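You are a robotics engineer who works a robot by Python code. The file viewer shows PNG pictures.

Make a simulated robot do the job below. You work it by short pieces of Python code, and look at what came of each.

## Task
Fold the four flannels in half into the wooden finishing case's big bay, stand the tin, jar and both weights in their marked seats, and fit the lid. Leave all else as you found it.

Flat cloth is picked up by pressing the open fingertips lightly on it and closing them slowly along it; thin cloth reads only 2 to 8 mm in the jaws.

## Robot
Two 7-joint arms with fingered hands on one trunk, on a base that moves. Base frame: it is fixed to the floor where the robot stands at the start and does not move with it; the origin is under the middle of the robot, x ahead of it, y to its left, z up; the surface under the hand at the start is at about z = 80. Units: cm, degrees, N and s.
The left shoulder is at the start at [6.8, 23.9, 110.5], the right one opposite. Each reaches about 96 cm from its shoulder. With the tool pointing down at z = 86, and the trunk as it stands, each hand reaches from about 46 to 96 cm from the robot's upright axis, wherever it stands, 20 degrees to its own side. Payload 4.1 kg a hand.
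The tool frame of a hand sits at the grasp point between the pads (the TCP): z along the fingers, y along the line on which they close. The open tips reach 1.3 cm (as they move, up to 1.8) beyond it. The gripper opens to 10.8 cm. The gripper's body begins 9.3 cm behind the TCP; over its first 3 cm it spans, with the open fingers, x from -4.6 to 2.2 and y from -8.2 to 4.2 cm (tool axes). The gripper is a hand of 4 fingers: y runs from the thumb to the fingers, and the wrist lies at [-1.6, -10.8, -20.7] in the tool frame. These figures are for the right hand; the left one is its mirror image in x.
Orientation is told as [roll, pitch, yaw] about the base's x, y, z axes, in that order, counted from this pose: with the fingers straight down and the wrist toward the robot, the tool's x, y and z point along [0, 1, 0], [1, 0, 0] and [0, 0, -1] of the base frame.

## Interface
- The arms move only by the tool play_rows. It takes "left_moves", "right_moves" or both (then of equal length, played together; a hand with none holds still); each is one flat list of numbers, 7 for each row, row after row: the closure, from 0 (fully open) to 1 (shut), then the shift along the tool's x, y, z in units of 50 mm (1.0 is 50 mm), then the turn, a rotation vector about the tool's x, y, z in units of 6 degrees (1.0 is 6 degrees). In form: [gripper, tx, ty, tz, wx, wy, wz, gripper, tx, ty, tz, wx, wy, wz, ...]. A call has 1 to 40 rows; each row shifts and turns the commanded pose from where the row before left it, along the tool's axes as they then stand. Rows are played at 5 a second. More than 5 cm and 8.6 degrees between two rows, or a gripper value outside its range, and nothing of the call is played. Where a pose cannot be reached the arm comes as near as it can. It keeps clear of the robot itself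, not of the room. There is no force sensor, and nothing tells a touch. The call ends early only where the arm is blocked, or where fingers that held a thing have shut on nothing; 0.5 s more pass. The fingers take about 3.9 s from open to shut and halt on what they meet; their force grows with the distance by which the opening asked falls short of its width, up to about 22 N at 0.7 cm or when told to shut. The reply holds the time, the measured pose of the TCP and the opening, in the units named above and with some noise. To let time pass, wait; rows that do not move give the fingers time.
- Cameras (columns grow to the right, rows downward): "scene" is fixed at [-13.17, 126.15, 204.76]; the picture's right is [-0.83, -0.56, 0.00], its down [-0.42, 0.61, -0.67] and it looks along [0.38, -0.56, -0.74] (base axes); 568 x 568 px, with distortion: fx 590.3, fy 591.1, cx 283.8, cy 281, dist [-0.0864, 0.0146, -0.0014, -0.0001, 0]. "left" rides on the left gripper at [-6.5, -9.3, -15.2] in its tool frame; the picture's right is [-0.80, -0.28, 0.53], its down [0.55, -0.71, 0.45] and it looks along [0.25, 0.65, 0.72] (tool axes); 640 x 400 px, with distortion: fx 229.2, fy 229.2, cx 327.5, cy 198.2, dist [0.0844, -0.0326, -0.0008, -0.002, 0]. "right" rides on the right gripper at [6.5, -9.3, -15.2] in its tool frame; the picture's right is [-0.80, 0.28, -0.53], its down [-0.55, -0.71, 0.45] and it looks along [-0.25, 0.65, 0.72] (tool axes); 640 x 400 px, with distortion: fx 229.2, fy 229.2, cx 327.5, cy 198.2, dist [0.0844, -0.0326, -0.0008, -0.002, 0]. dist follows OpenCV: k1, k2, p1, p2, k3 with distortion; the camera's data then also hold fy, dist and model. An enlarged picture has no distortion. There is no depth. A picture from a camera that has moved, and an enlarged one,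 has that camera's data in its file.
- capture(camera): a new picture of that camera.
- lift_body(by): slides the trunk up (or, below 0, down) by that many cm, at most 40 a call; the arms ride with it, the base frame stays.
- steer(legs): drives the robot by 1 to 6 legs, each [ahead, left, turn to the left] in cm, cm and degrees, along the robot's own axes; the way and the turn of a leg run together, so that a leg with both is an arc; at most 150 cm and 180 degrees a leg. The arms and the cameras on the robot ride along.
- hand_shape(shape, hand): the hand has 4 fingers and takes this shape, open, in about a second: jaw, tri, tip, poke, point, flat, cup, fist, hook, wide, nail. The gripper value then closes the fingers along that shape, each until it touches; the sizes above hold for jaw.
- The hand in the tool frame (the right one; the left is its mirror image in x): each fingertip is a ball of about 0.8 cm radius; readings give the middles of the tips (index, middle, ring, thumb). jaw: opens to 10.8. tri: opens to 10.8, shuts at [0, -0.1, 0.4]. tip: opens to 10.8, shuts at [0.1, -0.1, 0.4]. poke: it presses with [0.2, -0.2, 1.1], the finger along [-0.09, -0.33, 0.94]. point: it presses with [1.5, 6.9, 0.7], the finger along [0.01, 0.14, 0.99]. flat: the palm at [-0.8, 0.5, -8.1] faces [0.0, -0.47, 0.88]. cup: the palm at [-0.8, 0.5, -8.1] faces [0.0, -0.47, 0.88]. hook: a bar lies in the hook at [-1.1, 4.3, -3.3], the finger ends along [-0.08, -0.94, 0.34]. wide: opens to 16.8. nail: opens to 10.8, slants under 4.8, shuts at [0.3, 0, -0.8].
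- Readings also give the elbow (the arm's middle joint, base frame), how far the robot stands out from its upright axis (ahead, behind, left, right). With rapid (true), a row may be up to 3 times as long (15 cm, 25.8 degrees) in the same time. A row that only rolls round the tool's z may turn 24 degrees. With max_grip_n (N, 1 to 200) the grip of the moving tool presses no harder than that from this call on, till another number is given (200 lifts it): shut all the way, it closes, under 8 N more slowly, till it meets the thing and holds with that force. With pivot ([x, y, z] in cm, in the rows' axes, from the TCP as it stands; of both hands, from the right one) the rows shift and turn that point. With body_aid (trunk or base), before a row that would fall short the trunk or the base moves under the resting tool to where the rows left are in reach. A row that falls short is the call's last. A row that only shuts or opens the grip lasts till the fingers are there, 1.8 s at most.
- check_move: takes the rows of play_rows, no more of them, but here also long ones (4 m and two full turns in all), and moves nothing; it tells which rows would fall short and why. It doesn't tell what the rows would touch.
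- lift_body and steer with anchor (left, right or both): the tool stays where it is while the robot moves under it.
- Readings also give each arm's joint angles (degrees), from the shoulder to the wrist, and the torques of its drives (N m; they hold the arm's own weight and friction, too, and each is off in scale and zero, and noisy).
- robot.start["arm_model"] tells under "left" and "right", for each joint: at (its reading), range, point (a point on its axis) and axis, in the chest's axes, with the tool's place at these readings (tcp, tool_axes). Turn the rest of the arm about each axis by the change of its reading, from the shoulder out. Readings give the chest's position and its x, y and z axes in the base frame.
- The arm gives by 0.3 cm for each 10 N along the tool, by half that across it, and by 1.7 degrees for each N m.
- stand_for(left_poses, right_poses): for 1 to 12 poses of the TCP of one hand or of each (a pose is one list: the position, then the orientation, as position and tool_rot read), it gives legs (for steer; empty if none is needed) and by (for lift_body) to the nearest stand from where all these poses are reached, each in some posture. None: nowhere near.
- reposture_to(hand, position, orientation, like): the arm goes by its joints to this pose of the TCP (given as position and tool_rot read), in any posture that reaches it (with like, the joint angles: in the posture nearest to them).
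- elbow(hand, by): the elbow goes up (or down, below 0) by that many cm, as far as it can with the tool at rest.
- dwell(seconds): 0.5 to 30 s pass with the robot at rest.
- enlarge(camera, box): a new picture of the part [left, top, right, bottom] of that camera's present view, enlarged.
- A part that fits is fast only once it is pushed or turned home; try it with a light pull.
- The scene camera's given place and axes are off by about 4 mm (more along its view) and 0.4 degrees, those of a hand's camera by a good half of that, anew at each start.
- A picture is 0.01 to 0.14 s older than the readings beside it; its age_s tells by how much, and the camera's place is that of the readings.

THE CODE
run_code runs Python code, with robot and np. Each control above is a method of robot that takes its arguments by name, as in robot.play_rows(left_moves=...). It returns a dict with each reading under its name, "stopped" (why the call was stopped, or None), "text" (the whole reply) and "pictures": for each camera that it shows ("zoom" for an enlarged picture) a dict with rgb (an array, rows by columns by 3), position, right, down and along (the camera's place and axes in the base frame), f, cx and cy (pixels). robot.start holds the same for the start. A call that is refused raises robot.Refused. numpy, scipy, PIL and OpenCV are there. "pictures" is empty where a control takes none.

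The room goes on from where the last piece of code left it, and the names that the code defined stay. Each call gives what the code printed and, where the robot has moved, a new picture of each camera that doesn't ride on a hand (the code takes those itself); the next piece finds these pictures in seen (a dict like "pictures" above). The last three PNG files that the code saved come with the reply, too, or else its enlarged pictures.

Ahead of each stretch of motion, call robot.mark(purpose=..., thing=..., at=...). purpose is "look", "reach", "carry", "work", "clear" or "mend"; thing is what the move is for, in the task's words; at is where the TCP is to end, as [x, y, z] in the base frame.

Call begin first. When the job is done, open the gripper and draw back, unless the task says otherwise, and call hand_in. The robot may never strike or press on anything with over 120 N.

Request:
begin()

```text
The code runs in /workdir/runs/start0.
t: 0.0
left_position: [46.59, 48.83, 95.38]
left_tool_rot: [0.0, 0.1, 0.1]
left_width: 10.75
left_shape: jaw
left_fingertips: [[-0.95, 6.09, 0.46], [1.01, 6.14, 0.32], [2.79, 6.2, 0.01], [0.76, -6.11, 0.17]]
left_joint angles: [-4.2, 69.6, 25.4, 135.3, 67.5, -88.6, 33.1]
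left_joint torques: [7.02, 14.94, 5.64, 1.61, -0.89, 0.58, -0.16]
left_elbow: [8.0, 60.3, 98.2]
right_position: [53.53, 8.89, 105.1]
right_tool_rot: [0.0, 0.0, -0.1]
right_width: 10.78
right_shape: jaw
right_fingertips: [[0.87, 6.07, 0.38], [-0.99, 6.26, 0.35], [-2.86, 6.18, 0.05], [-0.66, -6.18, 0.24]]
right_joint angles: [103.7, 30.7, -65.3, 98.5, -109.1, 97.1, -92.9]
right_joint torques: [19.41, 8.95, 9.61, -4.09, -0.09, 0.06, -0.22]
right_elbow: [45.6, -26.0, 124.6]
trunk travel left (down, up): [-61.1, 32.9]
robot x, y, heading: [-0.13, -0.05, 0.0]
stands out: [62.0, 29.0, 69.0, 32.0]
chest position: [0.36, 0.24, 110.42]
chest axes: [[1.0, 0.0, -0.0032], [0.0, 1.0, -0.0022], [0.0032, 0.0022, 1.0]]
at 0 s; pictures: scene
```

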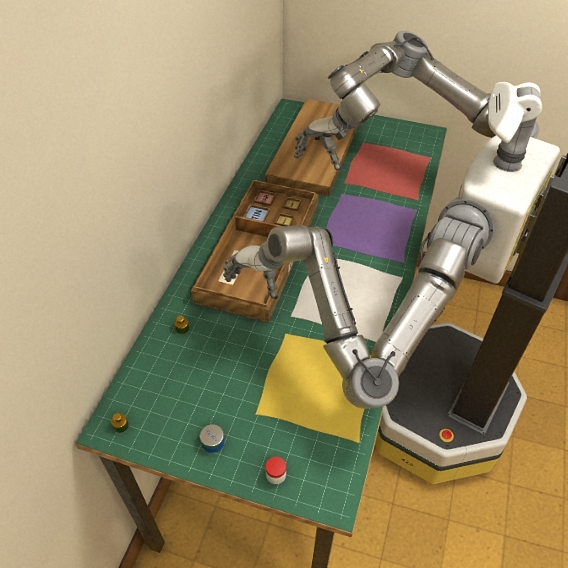

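```python
import numpy as np, cv2
from PIL import Image
print(robot.start.keys())
print(robot.start['arm_model'])
for k,v in robot.start['pictures'].items():
    print(k, {a:(b if a!='rgb' else b.shape) for a,b in v.items()})
def save(p,name,s=1):
    im=Image.fromarray(p['rgb'])
    if s!=1: im=im.resize((im.width*s,im.height*s),Image.LANCZOS)
    im.save(name)
r=robot.enlarge(camera='scene',box=[180,165,340,325]); print(r['text']); z1=r['pictures']['zoom']; save(z1,'z1.png')
print({a:(b if a!='rgb' else b.shape) for a,b in z1.items()})
r=robot.capture(camera='left'); L0=r['pictures']['left']; save(L0,'l.png',2)
r=robot.capture(camera='right'); R0=r['pictures']['right']; save(R0,'r.png',2)
print({a:(b if a!='rgb' else b.shape) for a,b in R0.items()})
```

```text
dict_keys(['stopped', 'text', 't', 'left_position', 'left_tool_rot', 'left_width', 'left_shape', 'left_fingertips', 'left_joint angles', 'left_joint torques', 'left_elbow', 'right_position', 'right_tool_rot', 'right_width', 'right_shape', 'right_fingertips', 'right_joint angles', 'right_joint torques', 'right_elbow', 'trunk travel left (down, up)', 'robot x, y, heading', 'stands out', 'chest position', 'chest axes', 'pictures', 'arm_model'])
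{'left': {'at': [-4.2, 69.55, 25.38, 135.28, 67.47, -88.58, 33.11], 'range': [[-66.0, 170.0], [-23.0, 147.0], [-147.0, 147.0], [2.0, 144.0], [-164.0, 164.0], [-115.0, 115.0], [-172.0, 172.0]], 'point': [[6.64, 16.33, 0.09], [6.48, 23.69, 0.11], [5.98, 34.45, -3.86], [7.73, 60.1, -12.06], [16.91, 56.78, -6.93], [35.04, 49.95, 6.14], [38.37, 49.97, 1.77]], 'axis': [[0.001, -0.9547, -0.2976], [0.9975, 0.0218, -0.0666], [0.0436, -0.9373, 0.3459], [0.3779, -0.305, -0.8742], [-0.6818, 0.5471, -0.4856], [-0.4338, -0.8369, -0.3339], [-0.6059, -0.0034, 0.7956]], 'slides': [False, False, False, False, False, False, False], 'tcp': [45.97, 48.42, -14.5], 'tool_axes': [[-0.0009, 1.0, 0.0036], [1.0, 0.0009, 0.0051], [0.0051, 0.0036, -1.0]]}, 'right': {'at': [103.68, 30.71, -65.29, 98.54, -109.13, 97.11, -92.89], 'range': [[-66.0, 170.0], [-23.0, 147.0], [-147.0, 147.0], [2.0, 144.0], [-164.0, 164.0], [-115.0, 115.0], [-172.0, 172.0]], 'point': [[6.64, -16.8, 0.02], [8.75, -23.37, 2.58], [19.59, -25.17, 5.93], [45.22, -26.26, 14.3], [47.85, -15.83, 16.69], [41.9, 6.76, 15.71], [45.24, 6.77, 11.34]], 'axis': [[-0.001, -0.956, 0.2935], [0.2396, -0.2851, -0.9281], [0.9437, -0.1561, 0.2916], [-0.313, -0.1363, 0.9399], [-0.0343, 0.9906, 0.1322], [-0.7942, 0.0533, -0.6053], [0.6063, 0.0022, -0.7952]], 'slides': [False, False, False, False, False, False, False], 'tcp': [52.84, 8.44, -4.92], 'tool_axes': [[0.0009, 1.0, 0.0035], [1.0, -0.0009, 0.0056], [0.0056, 0.0035, -1.0]]}}
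scene {'position': array([-13.17, 126.15, 204.76]), 'right': array([-0.8281, -0.5606,  0.    ]), 'down': array([-0.4158,  0.6142, -0.6707]), 'along': array([ 0.376 , -0.5554, -0.7417]), 'f': 590.3, 'cx': 283.8, 'cy': 281.0, 'fy': 591.1, 'dist': array([-0.0864,  0.0146, -0.0014, -0.0001,  0.    ]), 'model': 'radial', 'age_s': 0.026, 'rgb': (568, 568, 3)}
right {'position': array([ 44.32,  15.38, 120.21]), 'right': array([ 0.2834, -0.7974,  0.5327]), 'down': array([-0.7065, -0.5492, -0.4464]), 'along': array([ 0.6485, -0.2498, -0.719 ]), 'f': 229.2, 'cx': 327.5, 'cy': 198.2, 'fy': 229.2, 'dist': array([ 0.0844, -0.0326, -0.0008, -0.002 ,  0.    ]), 'model': 'radial', 'age_s': 0.037, 'rgb': (400, 640, 3)}
left {'position': array([ 37.25,  42.34, 110.64]), 'right': array([-0.2831, -0.7984, -0.5314]), 'down': array([-0.707 ,  0.5481, -0.4469]), 'along': array([ 0.648 ,  0.2492, -0.7198]), 'f': 229.2, 'cx': 327.5, 'cy': 198.2, 'fy': 229.2, 'dist': array([ 0.0844, -0.0326, -0.0008, -0.002 ,  0.    ]), 'model': 'radial', 'age_s': 0.017, 'rgb': (400, 640, 3)}
3.53 times; it has an f, cx and cy of its own
{'position': array([-13.17, 126.15, 204.76]), 'right': array([-0.8281, -0.5606,  0.    ]), 'down': array([-0.4158,  0.6142, -0.6707]), 'along': array([ 0.376 , -0.5554, -0.7417]), 'f': 2086.3, 'cx': 368.5, 'cy': 411.7, 'age_s': 0.026, 'rgb': (568, 568, 3)}
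{'position': array([ 44.32,  15.38, 120.21]), 'right': array([ 0.2834, -0.7974,  0.5327]), 'down': array([-0.7065, -0.5492, -0.4464]), 'along': array([ 0.6485, -0.2498, -0.719 ]), 'f': 229.2, 'cx': 327.5, 'cy': 198.2, 'fy': 229.2, 'dist': array([ 0.0844, -0.0326, -0.0008, -0.002 ,  0.    ]), 'model': 'radial', 'age_s': 0.037, 'rgb': (400, 640, 3)}
at 0 s; pictures: z1.png, l.png, r.png
```

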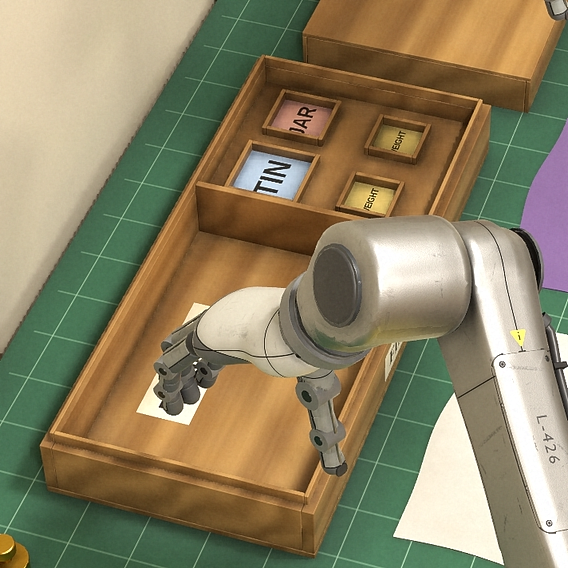

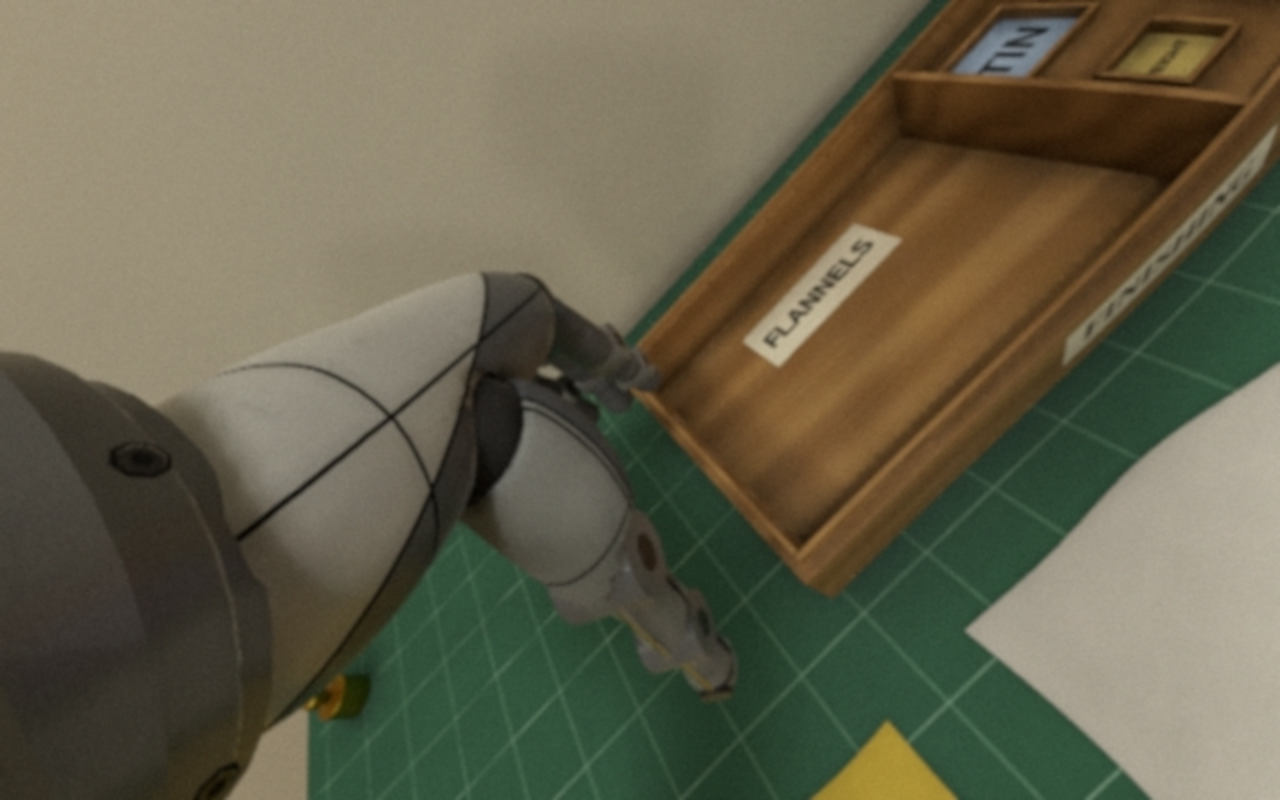

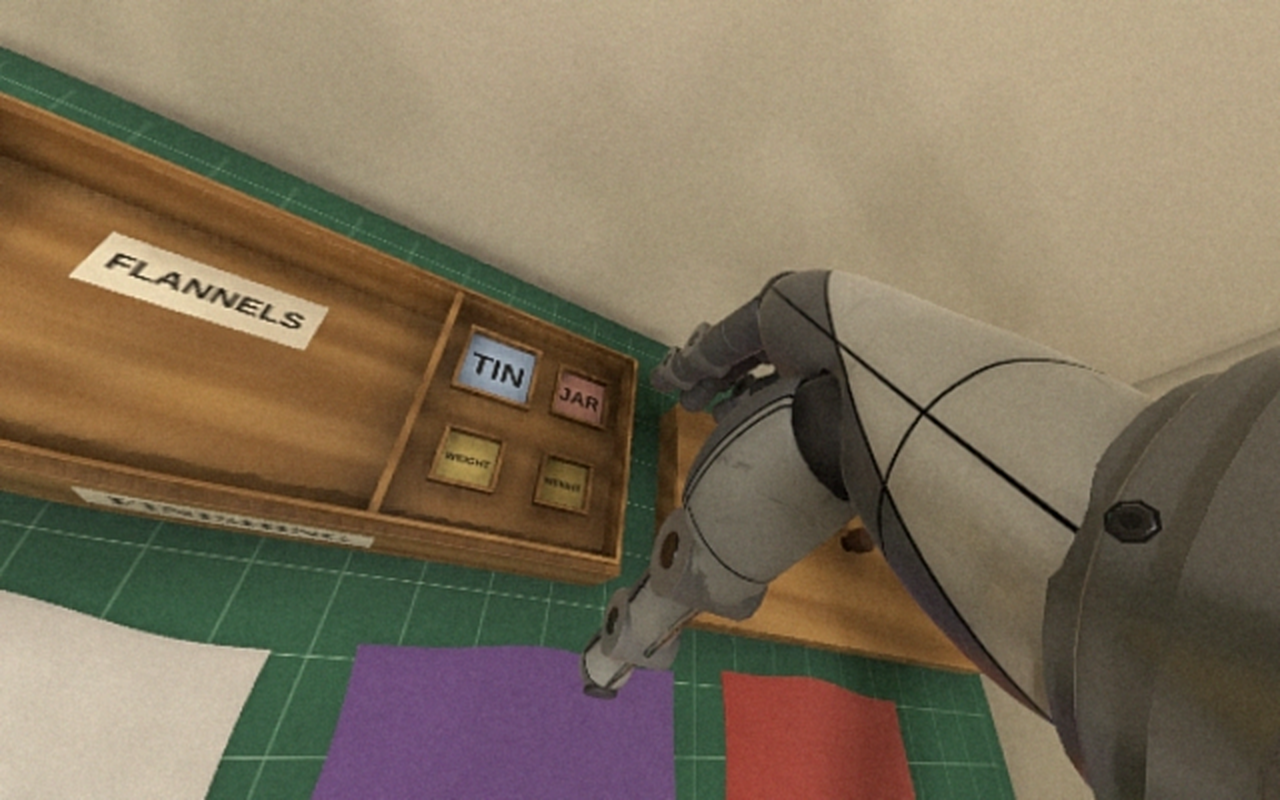

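```python
from scipy.spatial.transform import Rotation as Rot
from PIL import ImageDraw
def KD(p):
    K=np.array([[p['f'],0,p['cx']],[0,p.get('fy',p['f']),p['cy']],[0,0,1.]])
    return K,np.array(p.get('dist',np.zeros(5)),float)
def CR(p):
    M=np.array([p['right'],p['down'],p['along']],float)
    u,s,vt=np.linalg.svd(M); return u@vt
def proj(p,P):
    P=np.atleast_2d(np.array(P,float)); K,D=KD(p)
    c=(P-np.array(p['position']))@CR(p).T
    x=c[:,0]/c[:,2]; y=c[:,1]/c[:,2]; r2=x*x+y*y
    k=1+D[0]*r2+D[1]*r2**2+D[4]*r2**3
    xd=x*k+2*D[2]*x*y+D[3]*(r2+2*x*x); yd=y*k+D[2]*(r2+2*y*y)+2*D[3]*x*y
    o=np.stack([K[0,0]*xd+K[0,2],K[1,1]*yd+K[1,2]],1)
    o[(c[:,2]<=0)|(r2>3.2)]=-1e4
    return o
def ray(p,uv):
    K,D=KD(p)
    n=cv2.undistortPointsIter(np.array(uv,float).reshape(-1,1,2),K,D,None,None,(3,50,1e-9)).reshape(-1,2)
    d=np.c_[n,np.ones(len(n))]@CR(p); return d/np.linalg.norm(d,axis=1)[:,None]
def onz(p,uv,z):
    d=ray(p,uv); o=np.array(p['position']); return o+d*((z-o[2])/d[:,2])[:,None]
def tri(obs):
    A=np.zeros((3,3));b=np.zeros(3);L=[]
    for p,uv in obs:
        d=ray(p,uv)[0];M=np.eye(3)-np.outer(d,d);A+=M;b+=M@np.array(p['position']);L.append((M,np.array(p['position'])))
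    X=np.linalg.solve(A,b); return X,[round(float(np.linalg.norm(M@(X-o))),2) for M,o in L]
def ortho(p,z,xr,yr,s=10,grid=5,name=None):
    # picture: up=+x, left=+y
    xs=np.arange(xr[1],xr[0],-1/s); ys=np.arange(yr[1],yr[0],-1/s)
    Y,X=np.meshgrid(ys,xs); uv=proj(p,np.c_[X.ravel(),Y.ravel(),np.full(X.size,z)]).astype(np.float32)
    im=cv2.remap(p['rgb'],uv[:,0].reshape(X.shape),uv[:,1].reshape(X.shape),cv2.INTER_CUBIC)
    raw=im.copy()
    if grid:
        I=Image.fromarray(im);d=ImageDraw.Draw(I)
        for x in np.arange(np.ceil(xr[0]/grid)*grid,xr[1],grid):
            for y in np.arange(np.ceil(yr[0]/grid)*grid,yr[1],grid):
                u,v=(yr[1]-y)*s,(xr[1]-x)*s; d.line([u-3,v,u+3,v],fill=(0,255,255));d.line([u,v-3,u,v+3],fill=(0,255,255))
            d.text((2,(xr[1]-x)*s-5),'%g'%x,fill=(255,255,255))
        for y in np.arange(np.ceil(yr[0]/grid)*grid,yr[1],grid): d.text(((yr[1]-y)*s-5,2),'%g'%y,fill=(255,255,255))
        im=np.array(I)
    if name: Image.fromarray(im).save(name)
    return raw
S0=robot.start['pictures']['scene']
ortho(S0,80,(15,95),(-70,110),8,5,'o.png')
z2=robot.enlarge(camera='scene',box=[250,85,450,285])['pictures']['zoom'];save(z2,'z2.png',2)
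z3=robot.enlarge(camera='scene',box=[80,290,310,520])['pictures']['zoom'];save(z3,'z3.png',2)
```

```text
at 0 s; pictures: o.png, z2.png, z3.png
```

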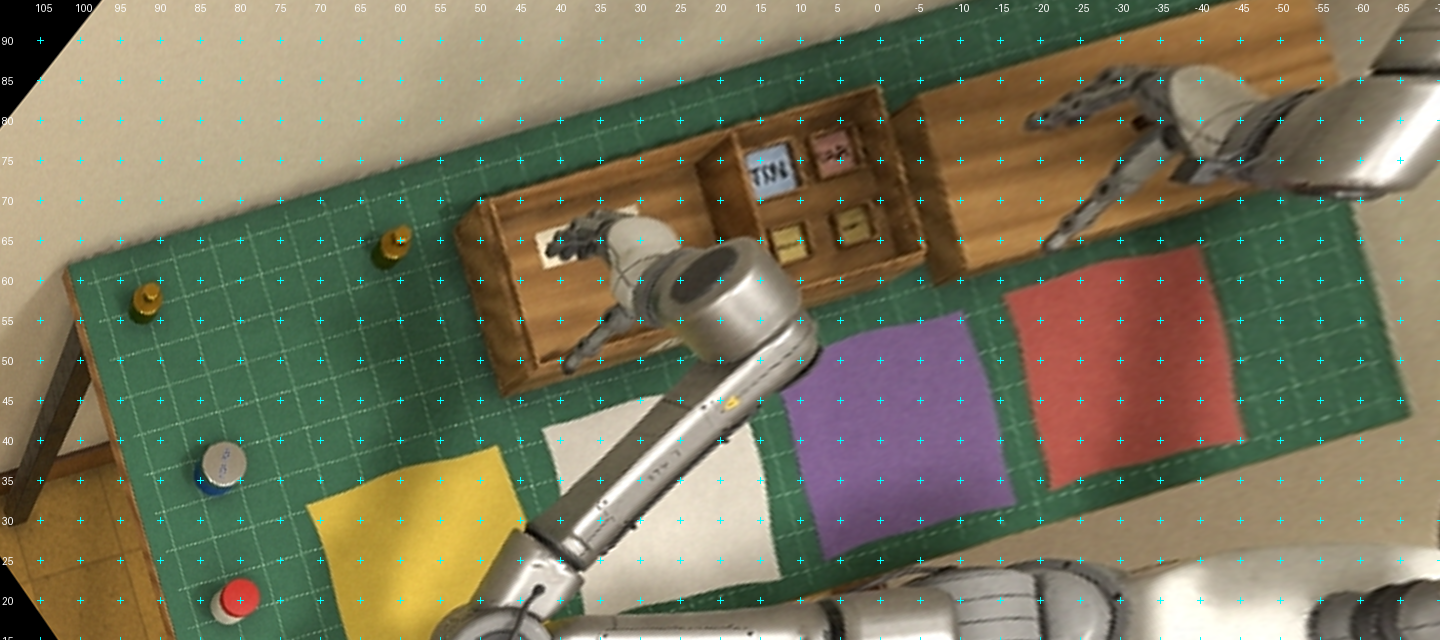

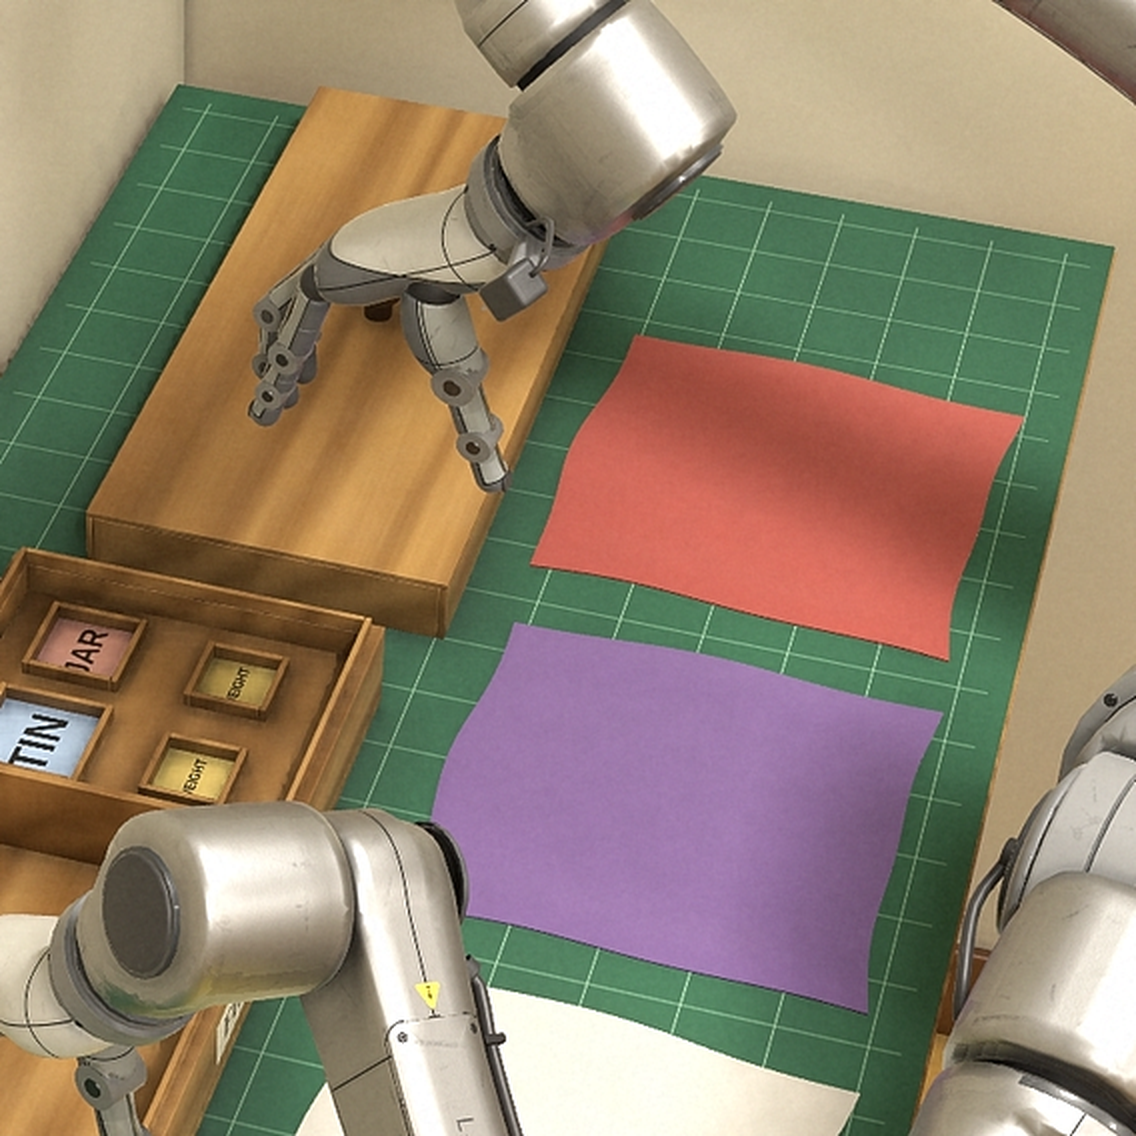

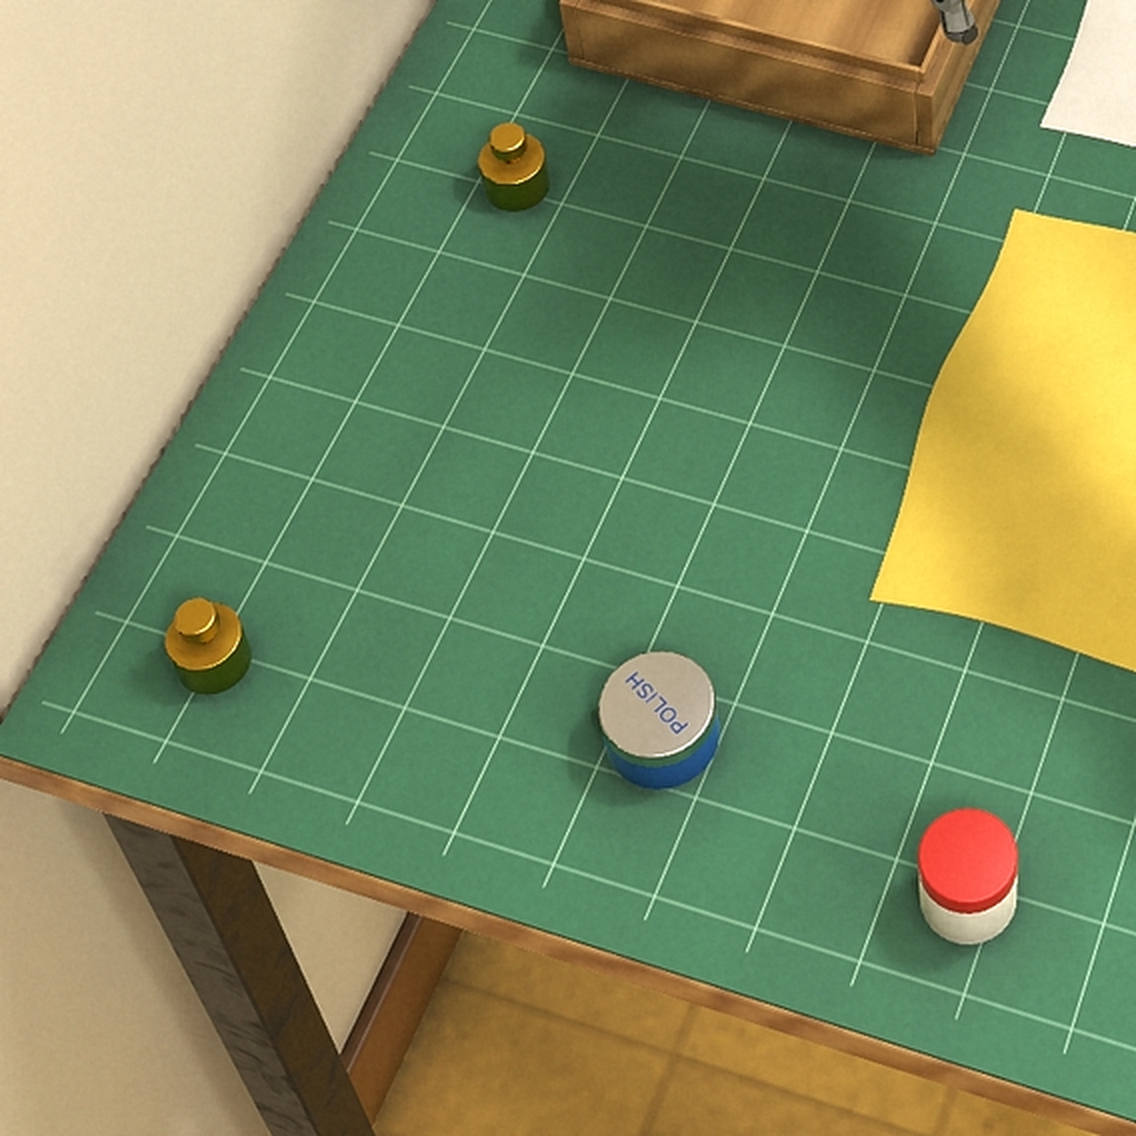

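```python
h=lambda *a:(np.array(a,float)+0.5)/2-0.5
for n,o in dict(wFL=[(L0,h(966,630)),(z3,h(1042,126))],yFR=[(L0,h(888,720)),(z3,h(1015,210))],pFR=[(R0,h(672,671)),(z2,h(513,624))],
  rFL=[(R0,h(722,672)),(z2,h(531,566))],rFR=[(R0,h(895,702)),(z2,h(636,336))],
  caseNLbot=[(L0,h(834,596)),(z3,h(934,153))],
  lipNL=[(L0,h(797,553)),(z3,h(921,68))],
  divFar=[(L0,h(893,75)),(z1,(197,183)),(R0,h(461,292))],
  divNear=[(L0,h(1243,101)),(R0,h(373,512))],
  lipFR=[(z1,(263,56)),(R0,h(637,360))],lipNR=[(z1,(481,100)),(R0,h(617,563))],
  labelFL=[(L0,h(744,341)),(R0,h(114,232)),(z1,(137,411))],
  labelNL=[(L0,h(779,366)),(R0,h(69,276)),(z1,(190,424))],
  labelFR=[(L0,h(855,223)),(R0,h(328,308))],
  tinFR=[(z1,(249,141)),(R0,h(543,351)),(L0,h(1000,5))],tinNR=[(z1,(321,154)),(R0,h(528,409))],
  ).items():
    print(n,*[np.round(a,2) for a in tri(o)])
e=robot.enlarge(camera='right',box=[170,130,340,300])['pictures']['zoom'];save(e,'a.png',2);Rz1=e;print(e['rgb'].shape)
e=robot.enlarge(camera='left',box=[290,130,470,310])['pictures']['zoom'];save(e,'b.png',2);Lz1=e
e=robot.enlarge(camera='right',box=[320,180,510,370])['pictures']['zoom'];save(e,'c.png',2);Rz2=e
```

```text
wFL [40.45 42.5  80.73] [0.56 0.56]
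yFR [38.49 48.04 80.46] [0.6 0.6]
pFR [54.54 -8.05 82.09] [0.57 0.57]
rFL [ 56.17 -12.77  82.53] [0.54 0.54]
rFR [ 59.03 -28.28  88.3 ] [0.09 0.09]
caseNLbot [44.37 47.38 80.39] [0.63 0.63]
lipNL [45.46 46.94 86.5 ] [0.6 0.6]
divFar [73.2  23.7  85.78] [0.27 0.66 0.53]
divNear [53.6  18.17 86.01] [0.11 0.11]
lipFR [78.97  6.71 85.71] [0.49 0.49]
lipNR [58.33  1.84 87.06] [0.65 0.65]
labelFL [64.41 43.62 80.45] [0.36 0.44 0.75]
labelNL [60.04 42.37 80.54] [0.32 0.4  0.71]
labelFR [67.3  31.12 80.9 ] [0.02 0.02]
tinFR [73.97 15.18 84.21] [0.66 0.47 0.4 ]
tinNR [67.47 13.6  84.56] [0.63 0.63]
(397, 640, 3)
at 0 s; pictures: a.png, b.png, c.png
```

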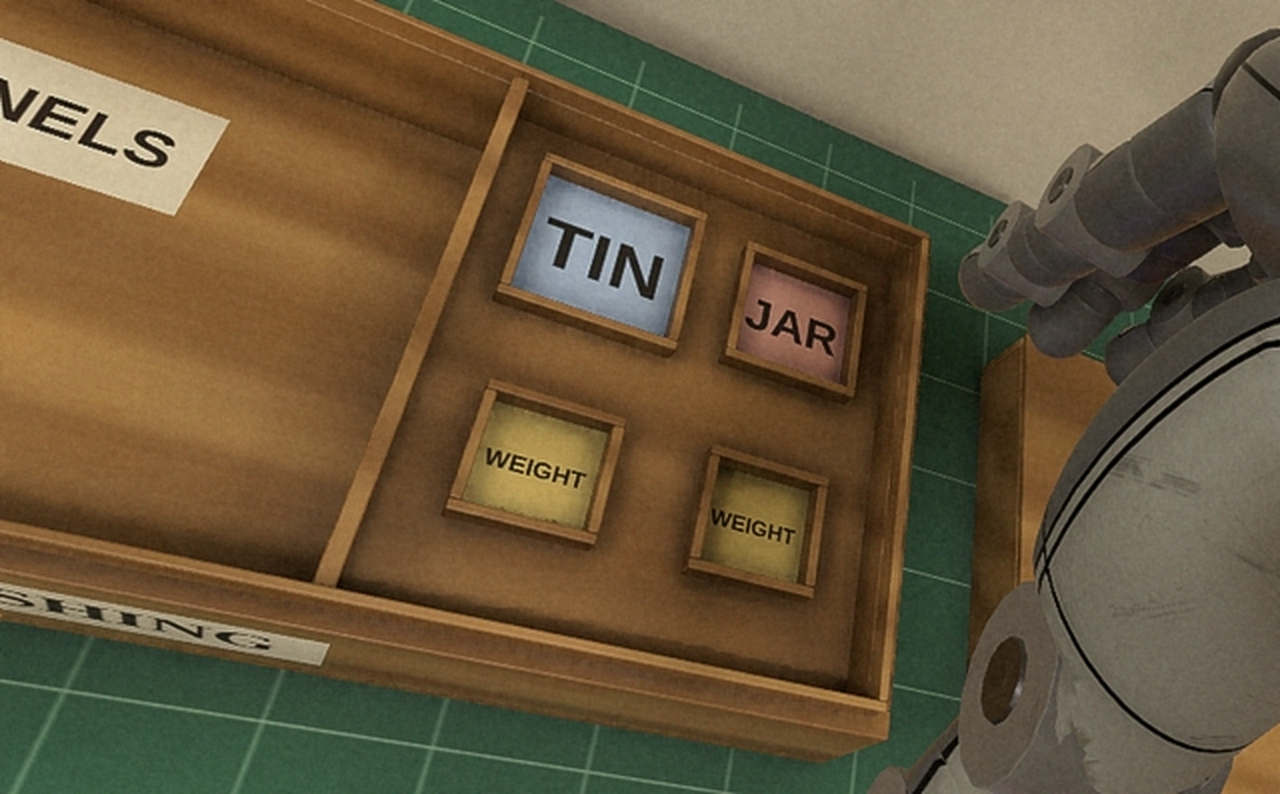

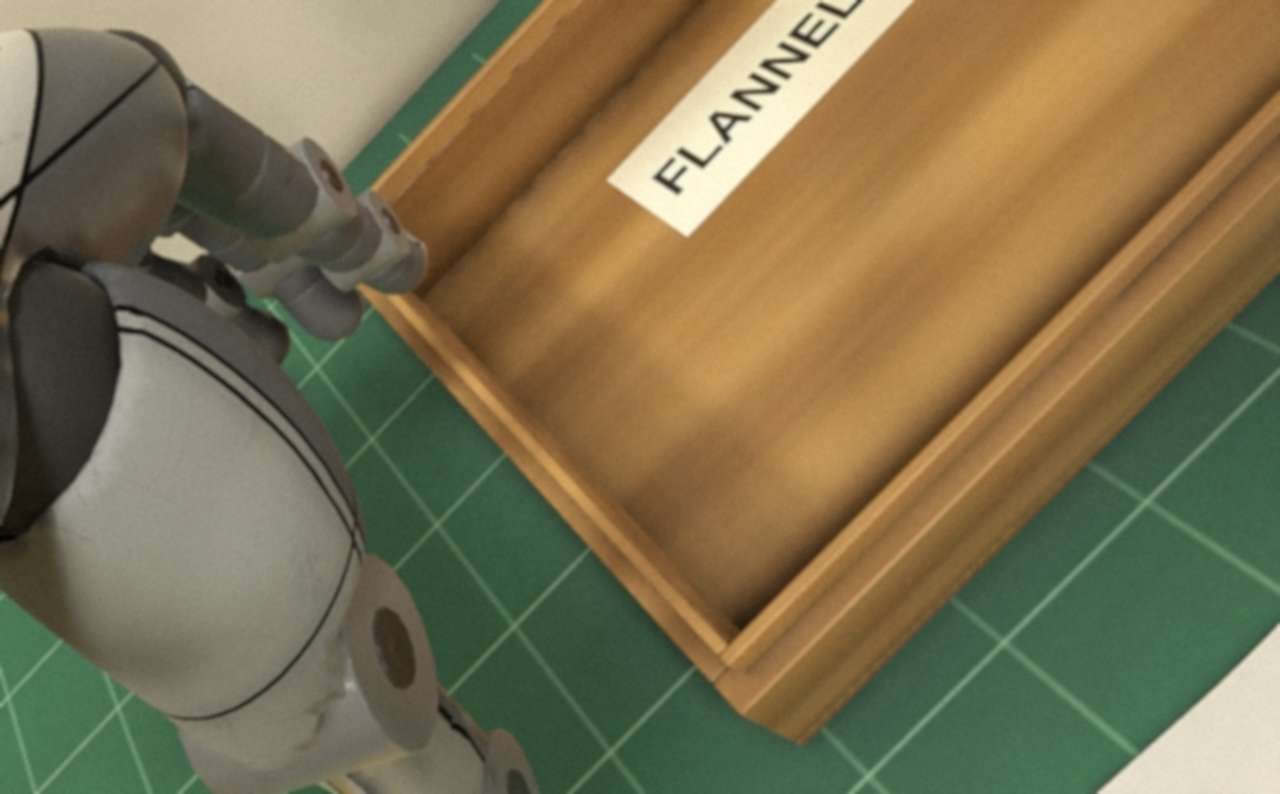

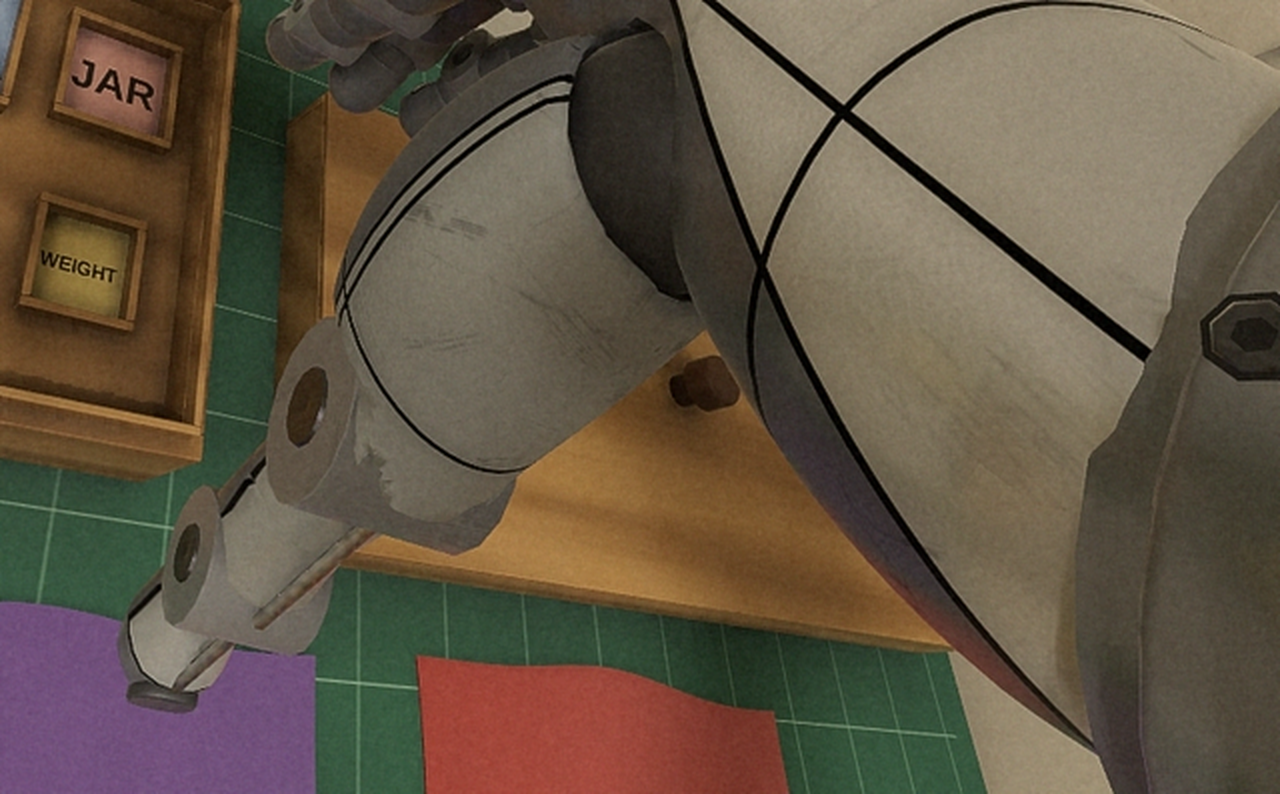

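```python
TH=15.0
def T2B(P,th=None):
    a=np.radians(TH if th is None else th);P=np.array(P,float);o=P.copy()
    o[...,0]=P[...,0]*np.cos(a)-P[...,1]*np.sin(a);o[...,1]=P[...,0]*np.sin(a)+P[...,1]*np.cos(a);return o
def B2T(P): return T2B(P,-TH)
def orthoT(p,z,xr,yr,s=10,grid=5,name=None,pts=None):
    q=dict(p)
    for k in ['position','right','down','along']: q[k]=B2T(p[k])
    return ortho(q,z,xr,yr,s,grid,name)
orthoT(S0,80,(20,90),(-85,95),8,5,'o.png')
orthoT(L0,80,(20,90),(-25,75),12,5,'a.png')
orthoT(R0,80,(20,90),(-65,35),12,5,'b.png');
```

```text
at 0 s; pictures: o.png, a.png, b.png
```

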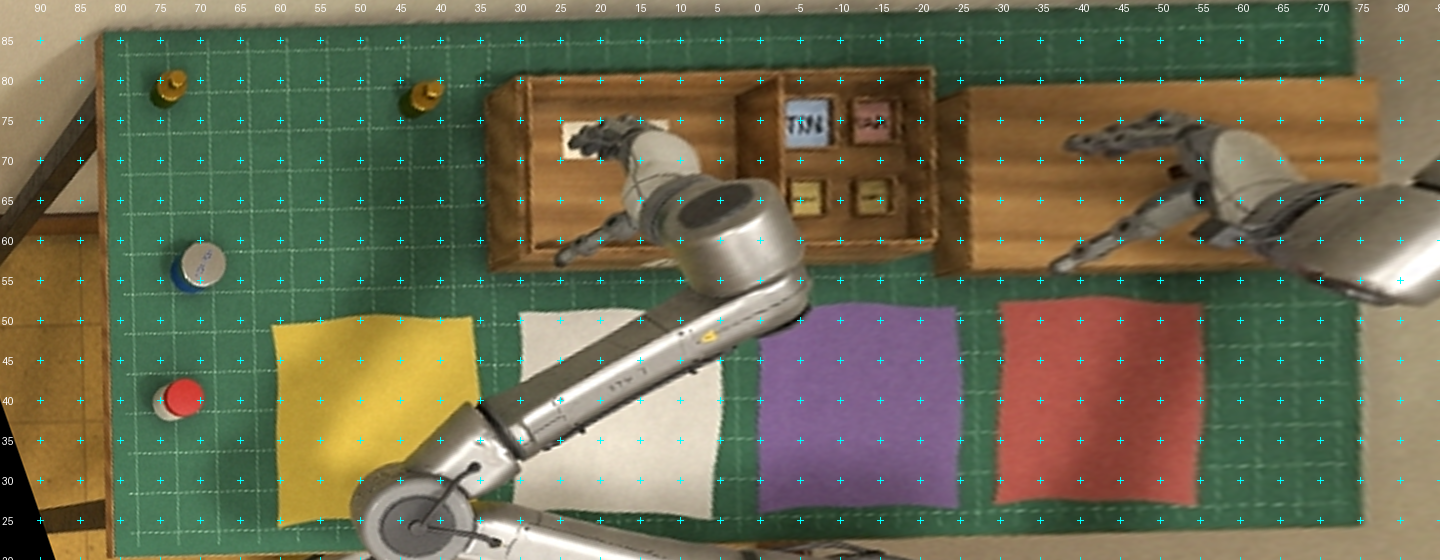

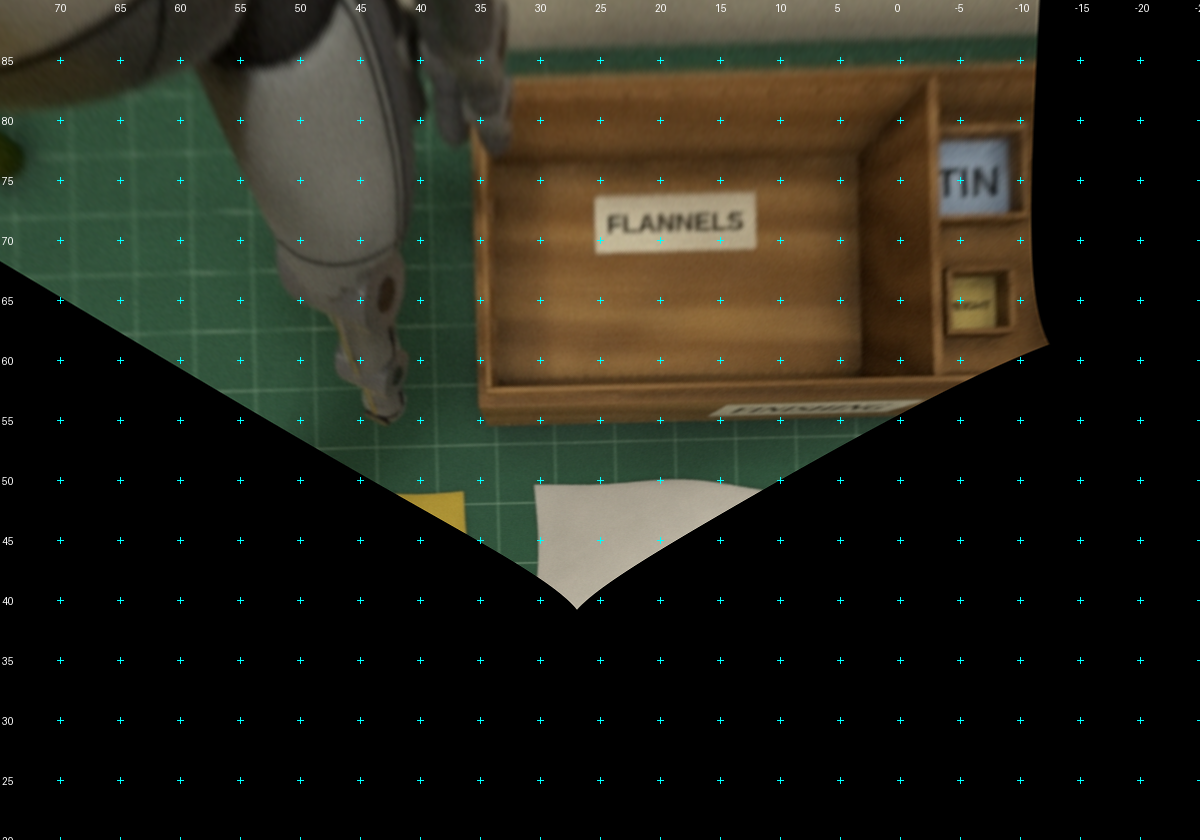

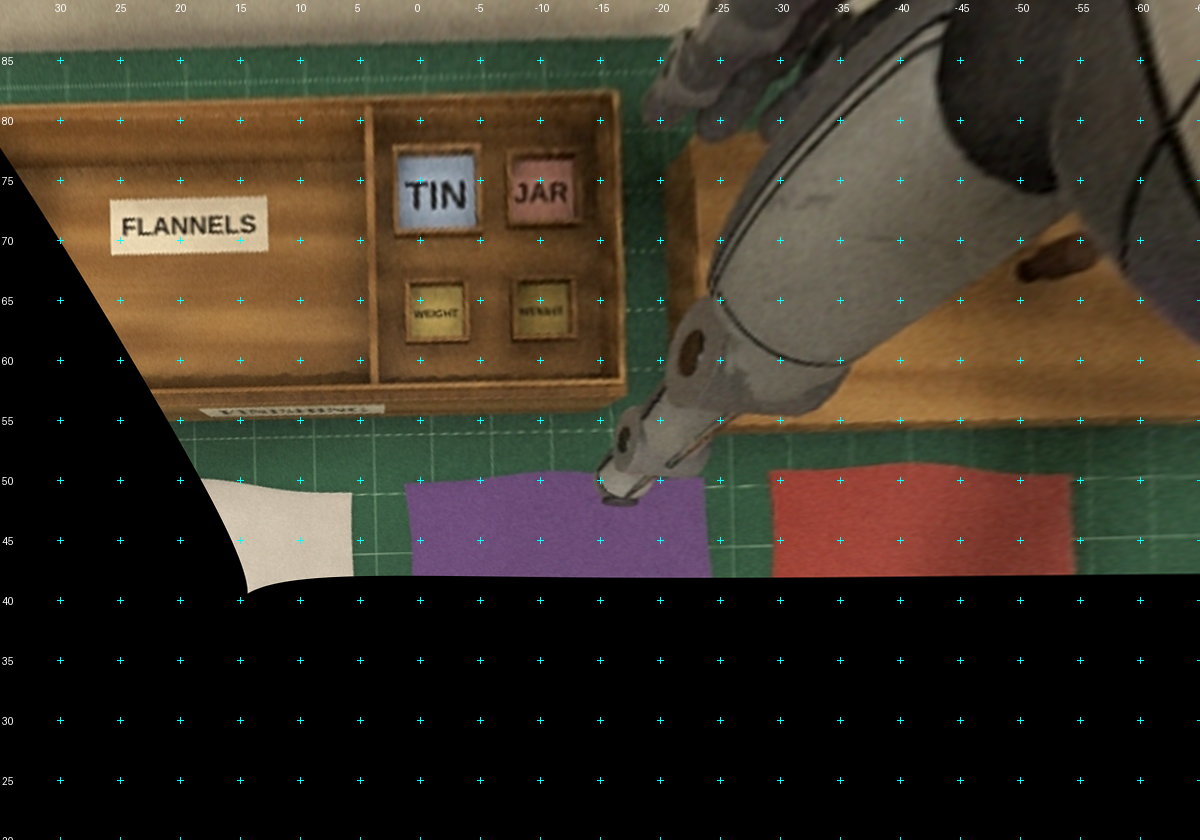

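```python
from scipy.optimize import least_squares
from scipy.ndimage import map_coordinates, gaussian_filter
def zoom(cam,box):
    p=robot.enlarge(camera=cam,box=[int(b) for b in box])['pictures']['zoom'];p['cam']=cam;return p
pics=[]
for b in [[80,290,310,520],[250,85,450,285],[180,165,340,325],[220,380,390,550],[70,340,240,510],[130,230,300,400]]: pics.append(zoom('scene',b))
for b in [[150,250,390,400],[340,220,580,370],[430,120,640,300],[290,130,470,310]]: pics.append(zoom('left',b))
for b in [[0,230,240,380],[180,230,420,380],[320,290,540,400],[0,20,240,170],[170,100,380,250]]: pics.append(zoom('right',b))
def corr(p,c):
    # c: shift and rotation in camera axes
    q=dict(p);M=CR(p);q['position']=np.array(p['position'])+c[:3]@M
    M2=Rot.from_rotvec(np.radians(c[3:6])).as_matrix()@M
    q['right'],q['down'],q['along']=M2;return q
def gridpts(p,G,win=0.8):
    th,u0,v0,s,z=G
    rgb=p['rgb'].astype(float);g=gaussian_filter(rgb.sum(2),0.7)
    green=(rgb[...,1]>rgb[...,0]*1.12)&(rgb[...,1]>rgb[...,2]*1.05)
    out=[];t=np.linspace(-win,win,41)
    for ax in (0,1):
        for i in (range(-5,8) if ax==0 else range(-16,17)):
            al=(v0+s*np.arange(-16,16)[:,None]+s*np.array([.3,.5,.7])).ravel() if ax==0 else (u0+s*np.arange(-5,7)[:,None]+s*np.array([.3,.5,.7])).ravel()
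            c=(u0 if ax==0 else v0)+i*s
            for a in al:
                P=np.zeros((41,3));P[:,ax]=c+t;P[:,1-ax]=a;P[:,2]=z
                uv=proj(p,T2B(P,th))
                if uv.min()<3 or uv[:,0].max()>rgb.shape[1]-4 or uv[:,1].max()>rgb.shape[0]-4: continue
                if green[uv[:,1].astype(int),uv[:,0].astype(int)].mean()<0.9: continue
                f=map_coordinates(g,[uv[:,1],uv[:,0]],order=1);k=f.argmax();m=np.median(f)
                if k<4 or k>36 or f[k]<1.15*m: continue
                w=np.clip(f-(m+f[k])/2,0,None);w[:max(k-7,0)]=0;w[k+8:]=0
                out.append([ax,i,*(w@uv/w.sum())])
    return np.array(out).reshape(-1,4)
# rough starting grids for each camera
G0=dict(scene=[16.3,49.6,-2.4,5,80],left=[16.3,48.5,-2.5,5,80],right=[16.3,48.9,-2.4,5,80])
for p in pics:
    G=list(G0[p['cam']])
    for it in range(2):
        o=gridpts(p,G,1.2);P=T2B(onz(p,o[:,2:],80),-G[0])
        d0=np.median((P[:,0]-G[1]-5*o[:,1])[o[:,0]==0]);d1=np.median((P[:,1]-G[2]-5*o[:,1])[o[:,0]==1]);G[1]+=d0;G[2]+=d1
    p['g']=gridpts(p,G,1.0);print(p['cam'],len(p['g']),np.round(G,2))
cams=['scene','left','right']
def res(x):
    th,u0,v0,s,z=x[:5];r=[]
    for p in pics:
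        k=cams.index(p['cam']);q=corr(p,x[5+6*k:11+6*k]);o=p['g'];P=T2B(onz(q,o[:,2:],z),-th)
        r.append(np.where(o[:,0]==0,P[:,0]-u0,P[:,1]-v0)/0.1-s*o[:,1]/0.1)
    r.append(x[5:]/np.array([.4,.4,.6,.4,.4,.4]+[.2,.2,.2,.22,.22,.22]*2))
    return np.concatenate(r)
f=least_squares(res,np.r_[16.3,48.7,-2.4,5,80,np.zeros(18)],loss='soft_l1')
print(np.round(f.x,3),np.median(abs(f.fun))*0.1,np.sqrt(np.diag(np.linalg.inv(f.jac.T@f.jac)))[:5])
```

```text
scene 439 [16.3  49.99 -2.77  5.   80.  ]
scene 328 [16.3  50.27 -2.79  5.   80.  ]
scene 141 [16.3  50.04 -2.79  5.   80.  ]
scene 153 [16.3  50.04 -2.77  5.   80.  ]
scene 231 [16.3  49.94 -2.74  5.   80.  ]
scene 273 [16.3  49.98 -2.75  5.   80.  ]
left 132 [16.3  48.46 -2.62  5.   80.  ]
left 42 [16.3  48.68 -2.54  5.   80.  ]
left 26 [16.3  48.74 -2.45  5.   80.  ]
left 47 [16.3  48.66 -2.52  5.   80.  ]
right 34 [16.3  48.79 -2.38  5.   80.  ]
right 41 [16.3  48.77 -2.11  5.   80.  ]
right 83 [16.3  48.76 -2.14  5.   80.  ]
numpy/_core/fromnumeric.py:3860: RuntimeWarning: Mean of empty slice.
  return _methods._mean(a, axis=axis, dtype=dtype,
numpy/_core/_methods.py:144: RuntimeWarning: invalid value encountered in scalar divide
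  ret = ret.dtype.type(ret / rcount)
code5:28: RuntimeWarning: invalid value encountered in cast
  if green[uv[:,1].astype(int),uv[:,0].astype(int)].mean()<0.9: continue
Traceback (most recent call last):
  File "code5", line 41, in <module>
    p['g']=gridpts(p,G,1.0);print(p['cam'],len(p['g']),np.round(G,2))
           ~~~~~~~^^^^^^^^^
  File "code5", line 28, in gridpts
    if green[uv[:,1].astype(int),uv[:,0].astype(int)].mean()<0.9: continue
       ~~~~~^^^^^^^^^^^^^^^^^^^^^^^^^^^^^^^^^^^^^^^^^
IndexError: index -9223372036854775808 is out of bounds for axis 0 with size 397
at 0 s; pictures: 022_zoom.png, 023_zoom.png, 024_zoom.png
```

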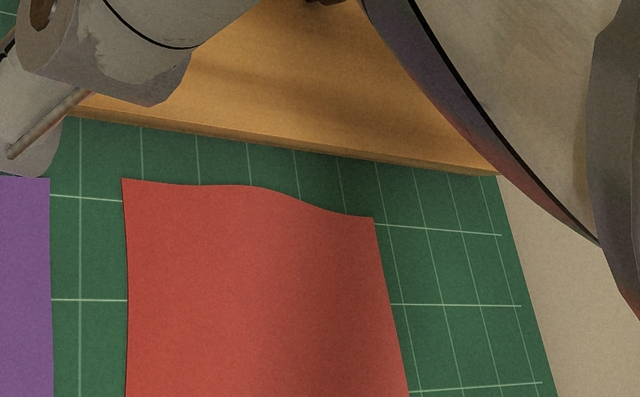

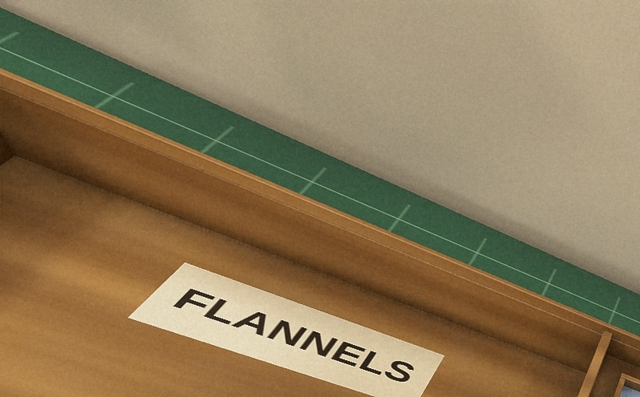

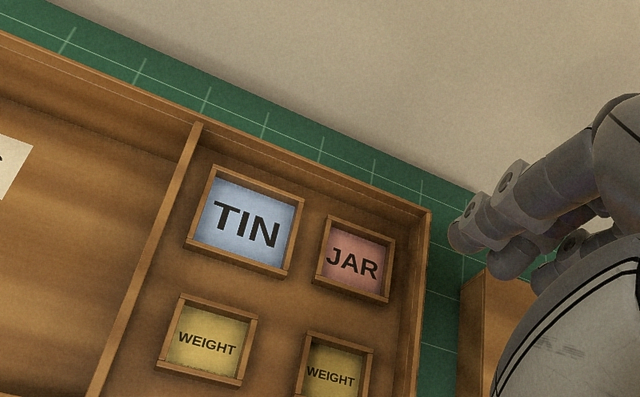

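```python
for p in pics[-2:]: p['g']=gridpts(p,[16.3,48.77,-2.2,5,80],1.0);print(len(p['g']))
cams=['scene','left','right']
def res(x):
    th,u0,v0,s,z=x[:5];r=[]
    for p in pics:
        if len(p['g'])==0: continue
        k=cams.index(p['cam']);q=corr(p,x[5+6*k:11+6*k]);o=p['g'];P=T2B(onz(q,o[:,2:],z),-th)
        r.append(np.where(o[:,0]==0,P[:,0]-u0,P[:,1]-v0)/0.1-s*o[:,1]/0.1)
    r.append(x[5:]/np.array([.4,.4,.6,.4,.4,.4]+[.2,.2,.2,.22,.22,.22]*2))
    return np.concatenate(r)
f=least_squares(res,np.r_[16.3,48.7,-2.4,5,80,np.zeros(18)],loss='soft_l1')
print(np.round(f.x,3),np.median(abs(f.fun))*0.1,np.sqrt(np.diag(np.linalg.inv(f.jac.T@f.jac)))[:5])
CAL={c:f.x[5+6*k:11+6*k] for k,c in enumerate(cams)};GR=f.x[:5].copy();TH=GR[0];ZT=GR[4]
def C(p,cam): return corr(p,CAL[cam])
orthoT(C(S0,'scene'),ZT,(15,90),(-85,95),8,5,'o.png');
```

```text
29
37
[ 1.6227e+01  4.8771e+01 -1.8050e+00  4.9170e+00  8.0328e+01  5.8600e-01
 -2.1500e-01  1.4620e+00  2.3000e-01 -2.0700e-01 -2.6000e-02  9.0000e-03
 -6.5000e-02  9.0000e-02  1.3000e-02  5.4000e-02 -2.9300e-01 -1.1100e-01
 -4.6000e-02 -1.3700e-01 -2.0000e-02  2.3900e-01 -1.3800e-01] 0.030323319733740563 [0.16476912 0.1705613  0.28627802 0.04342262 0.34005513]
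at 0 s; pictures: o.png
```

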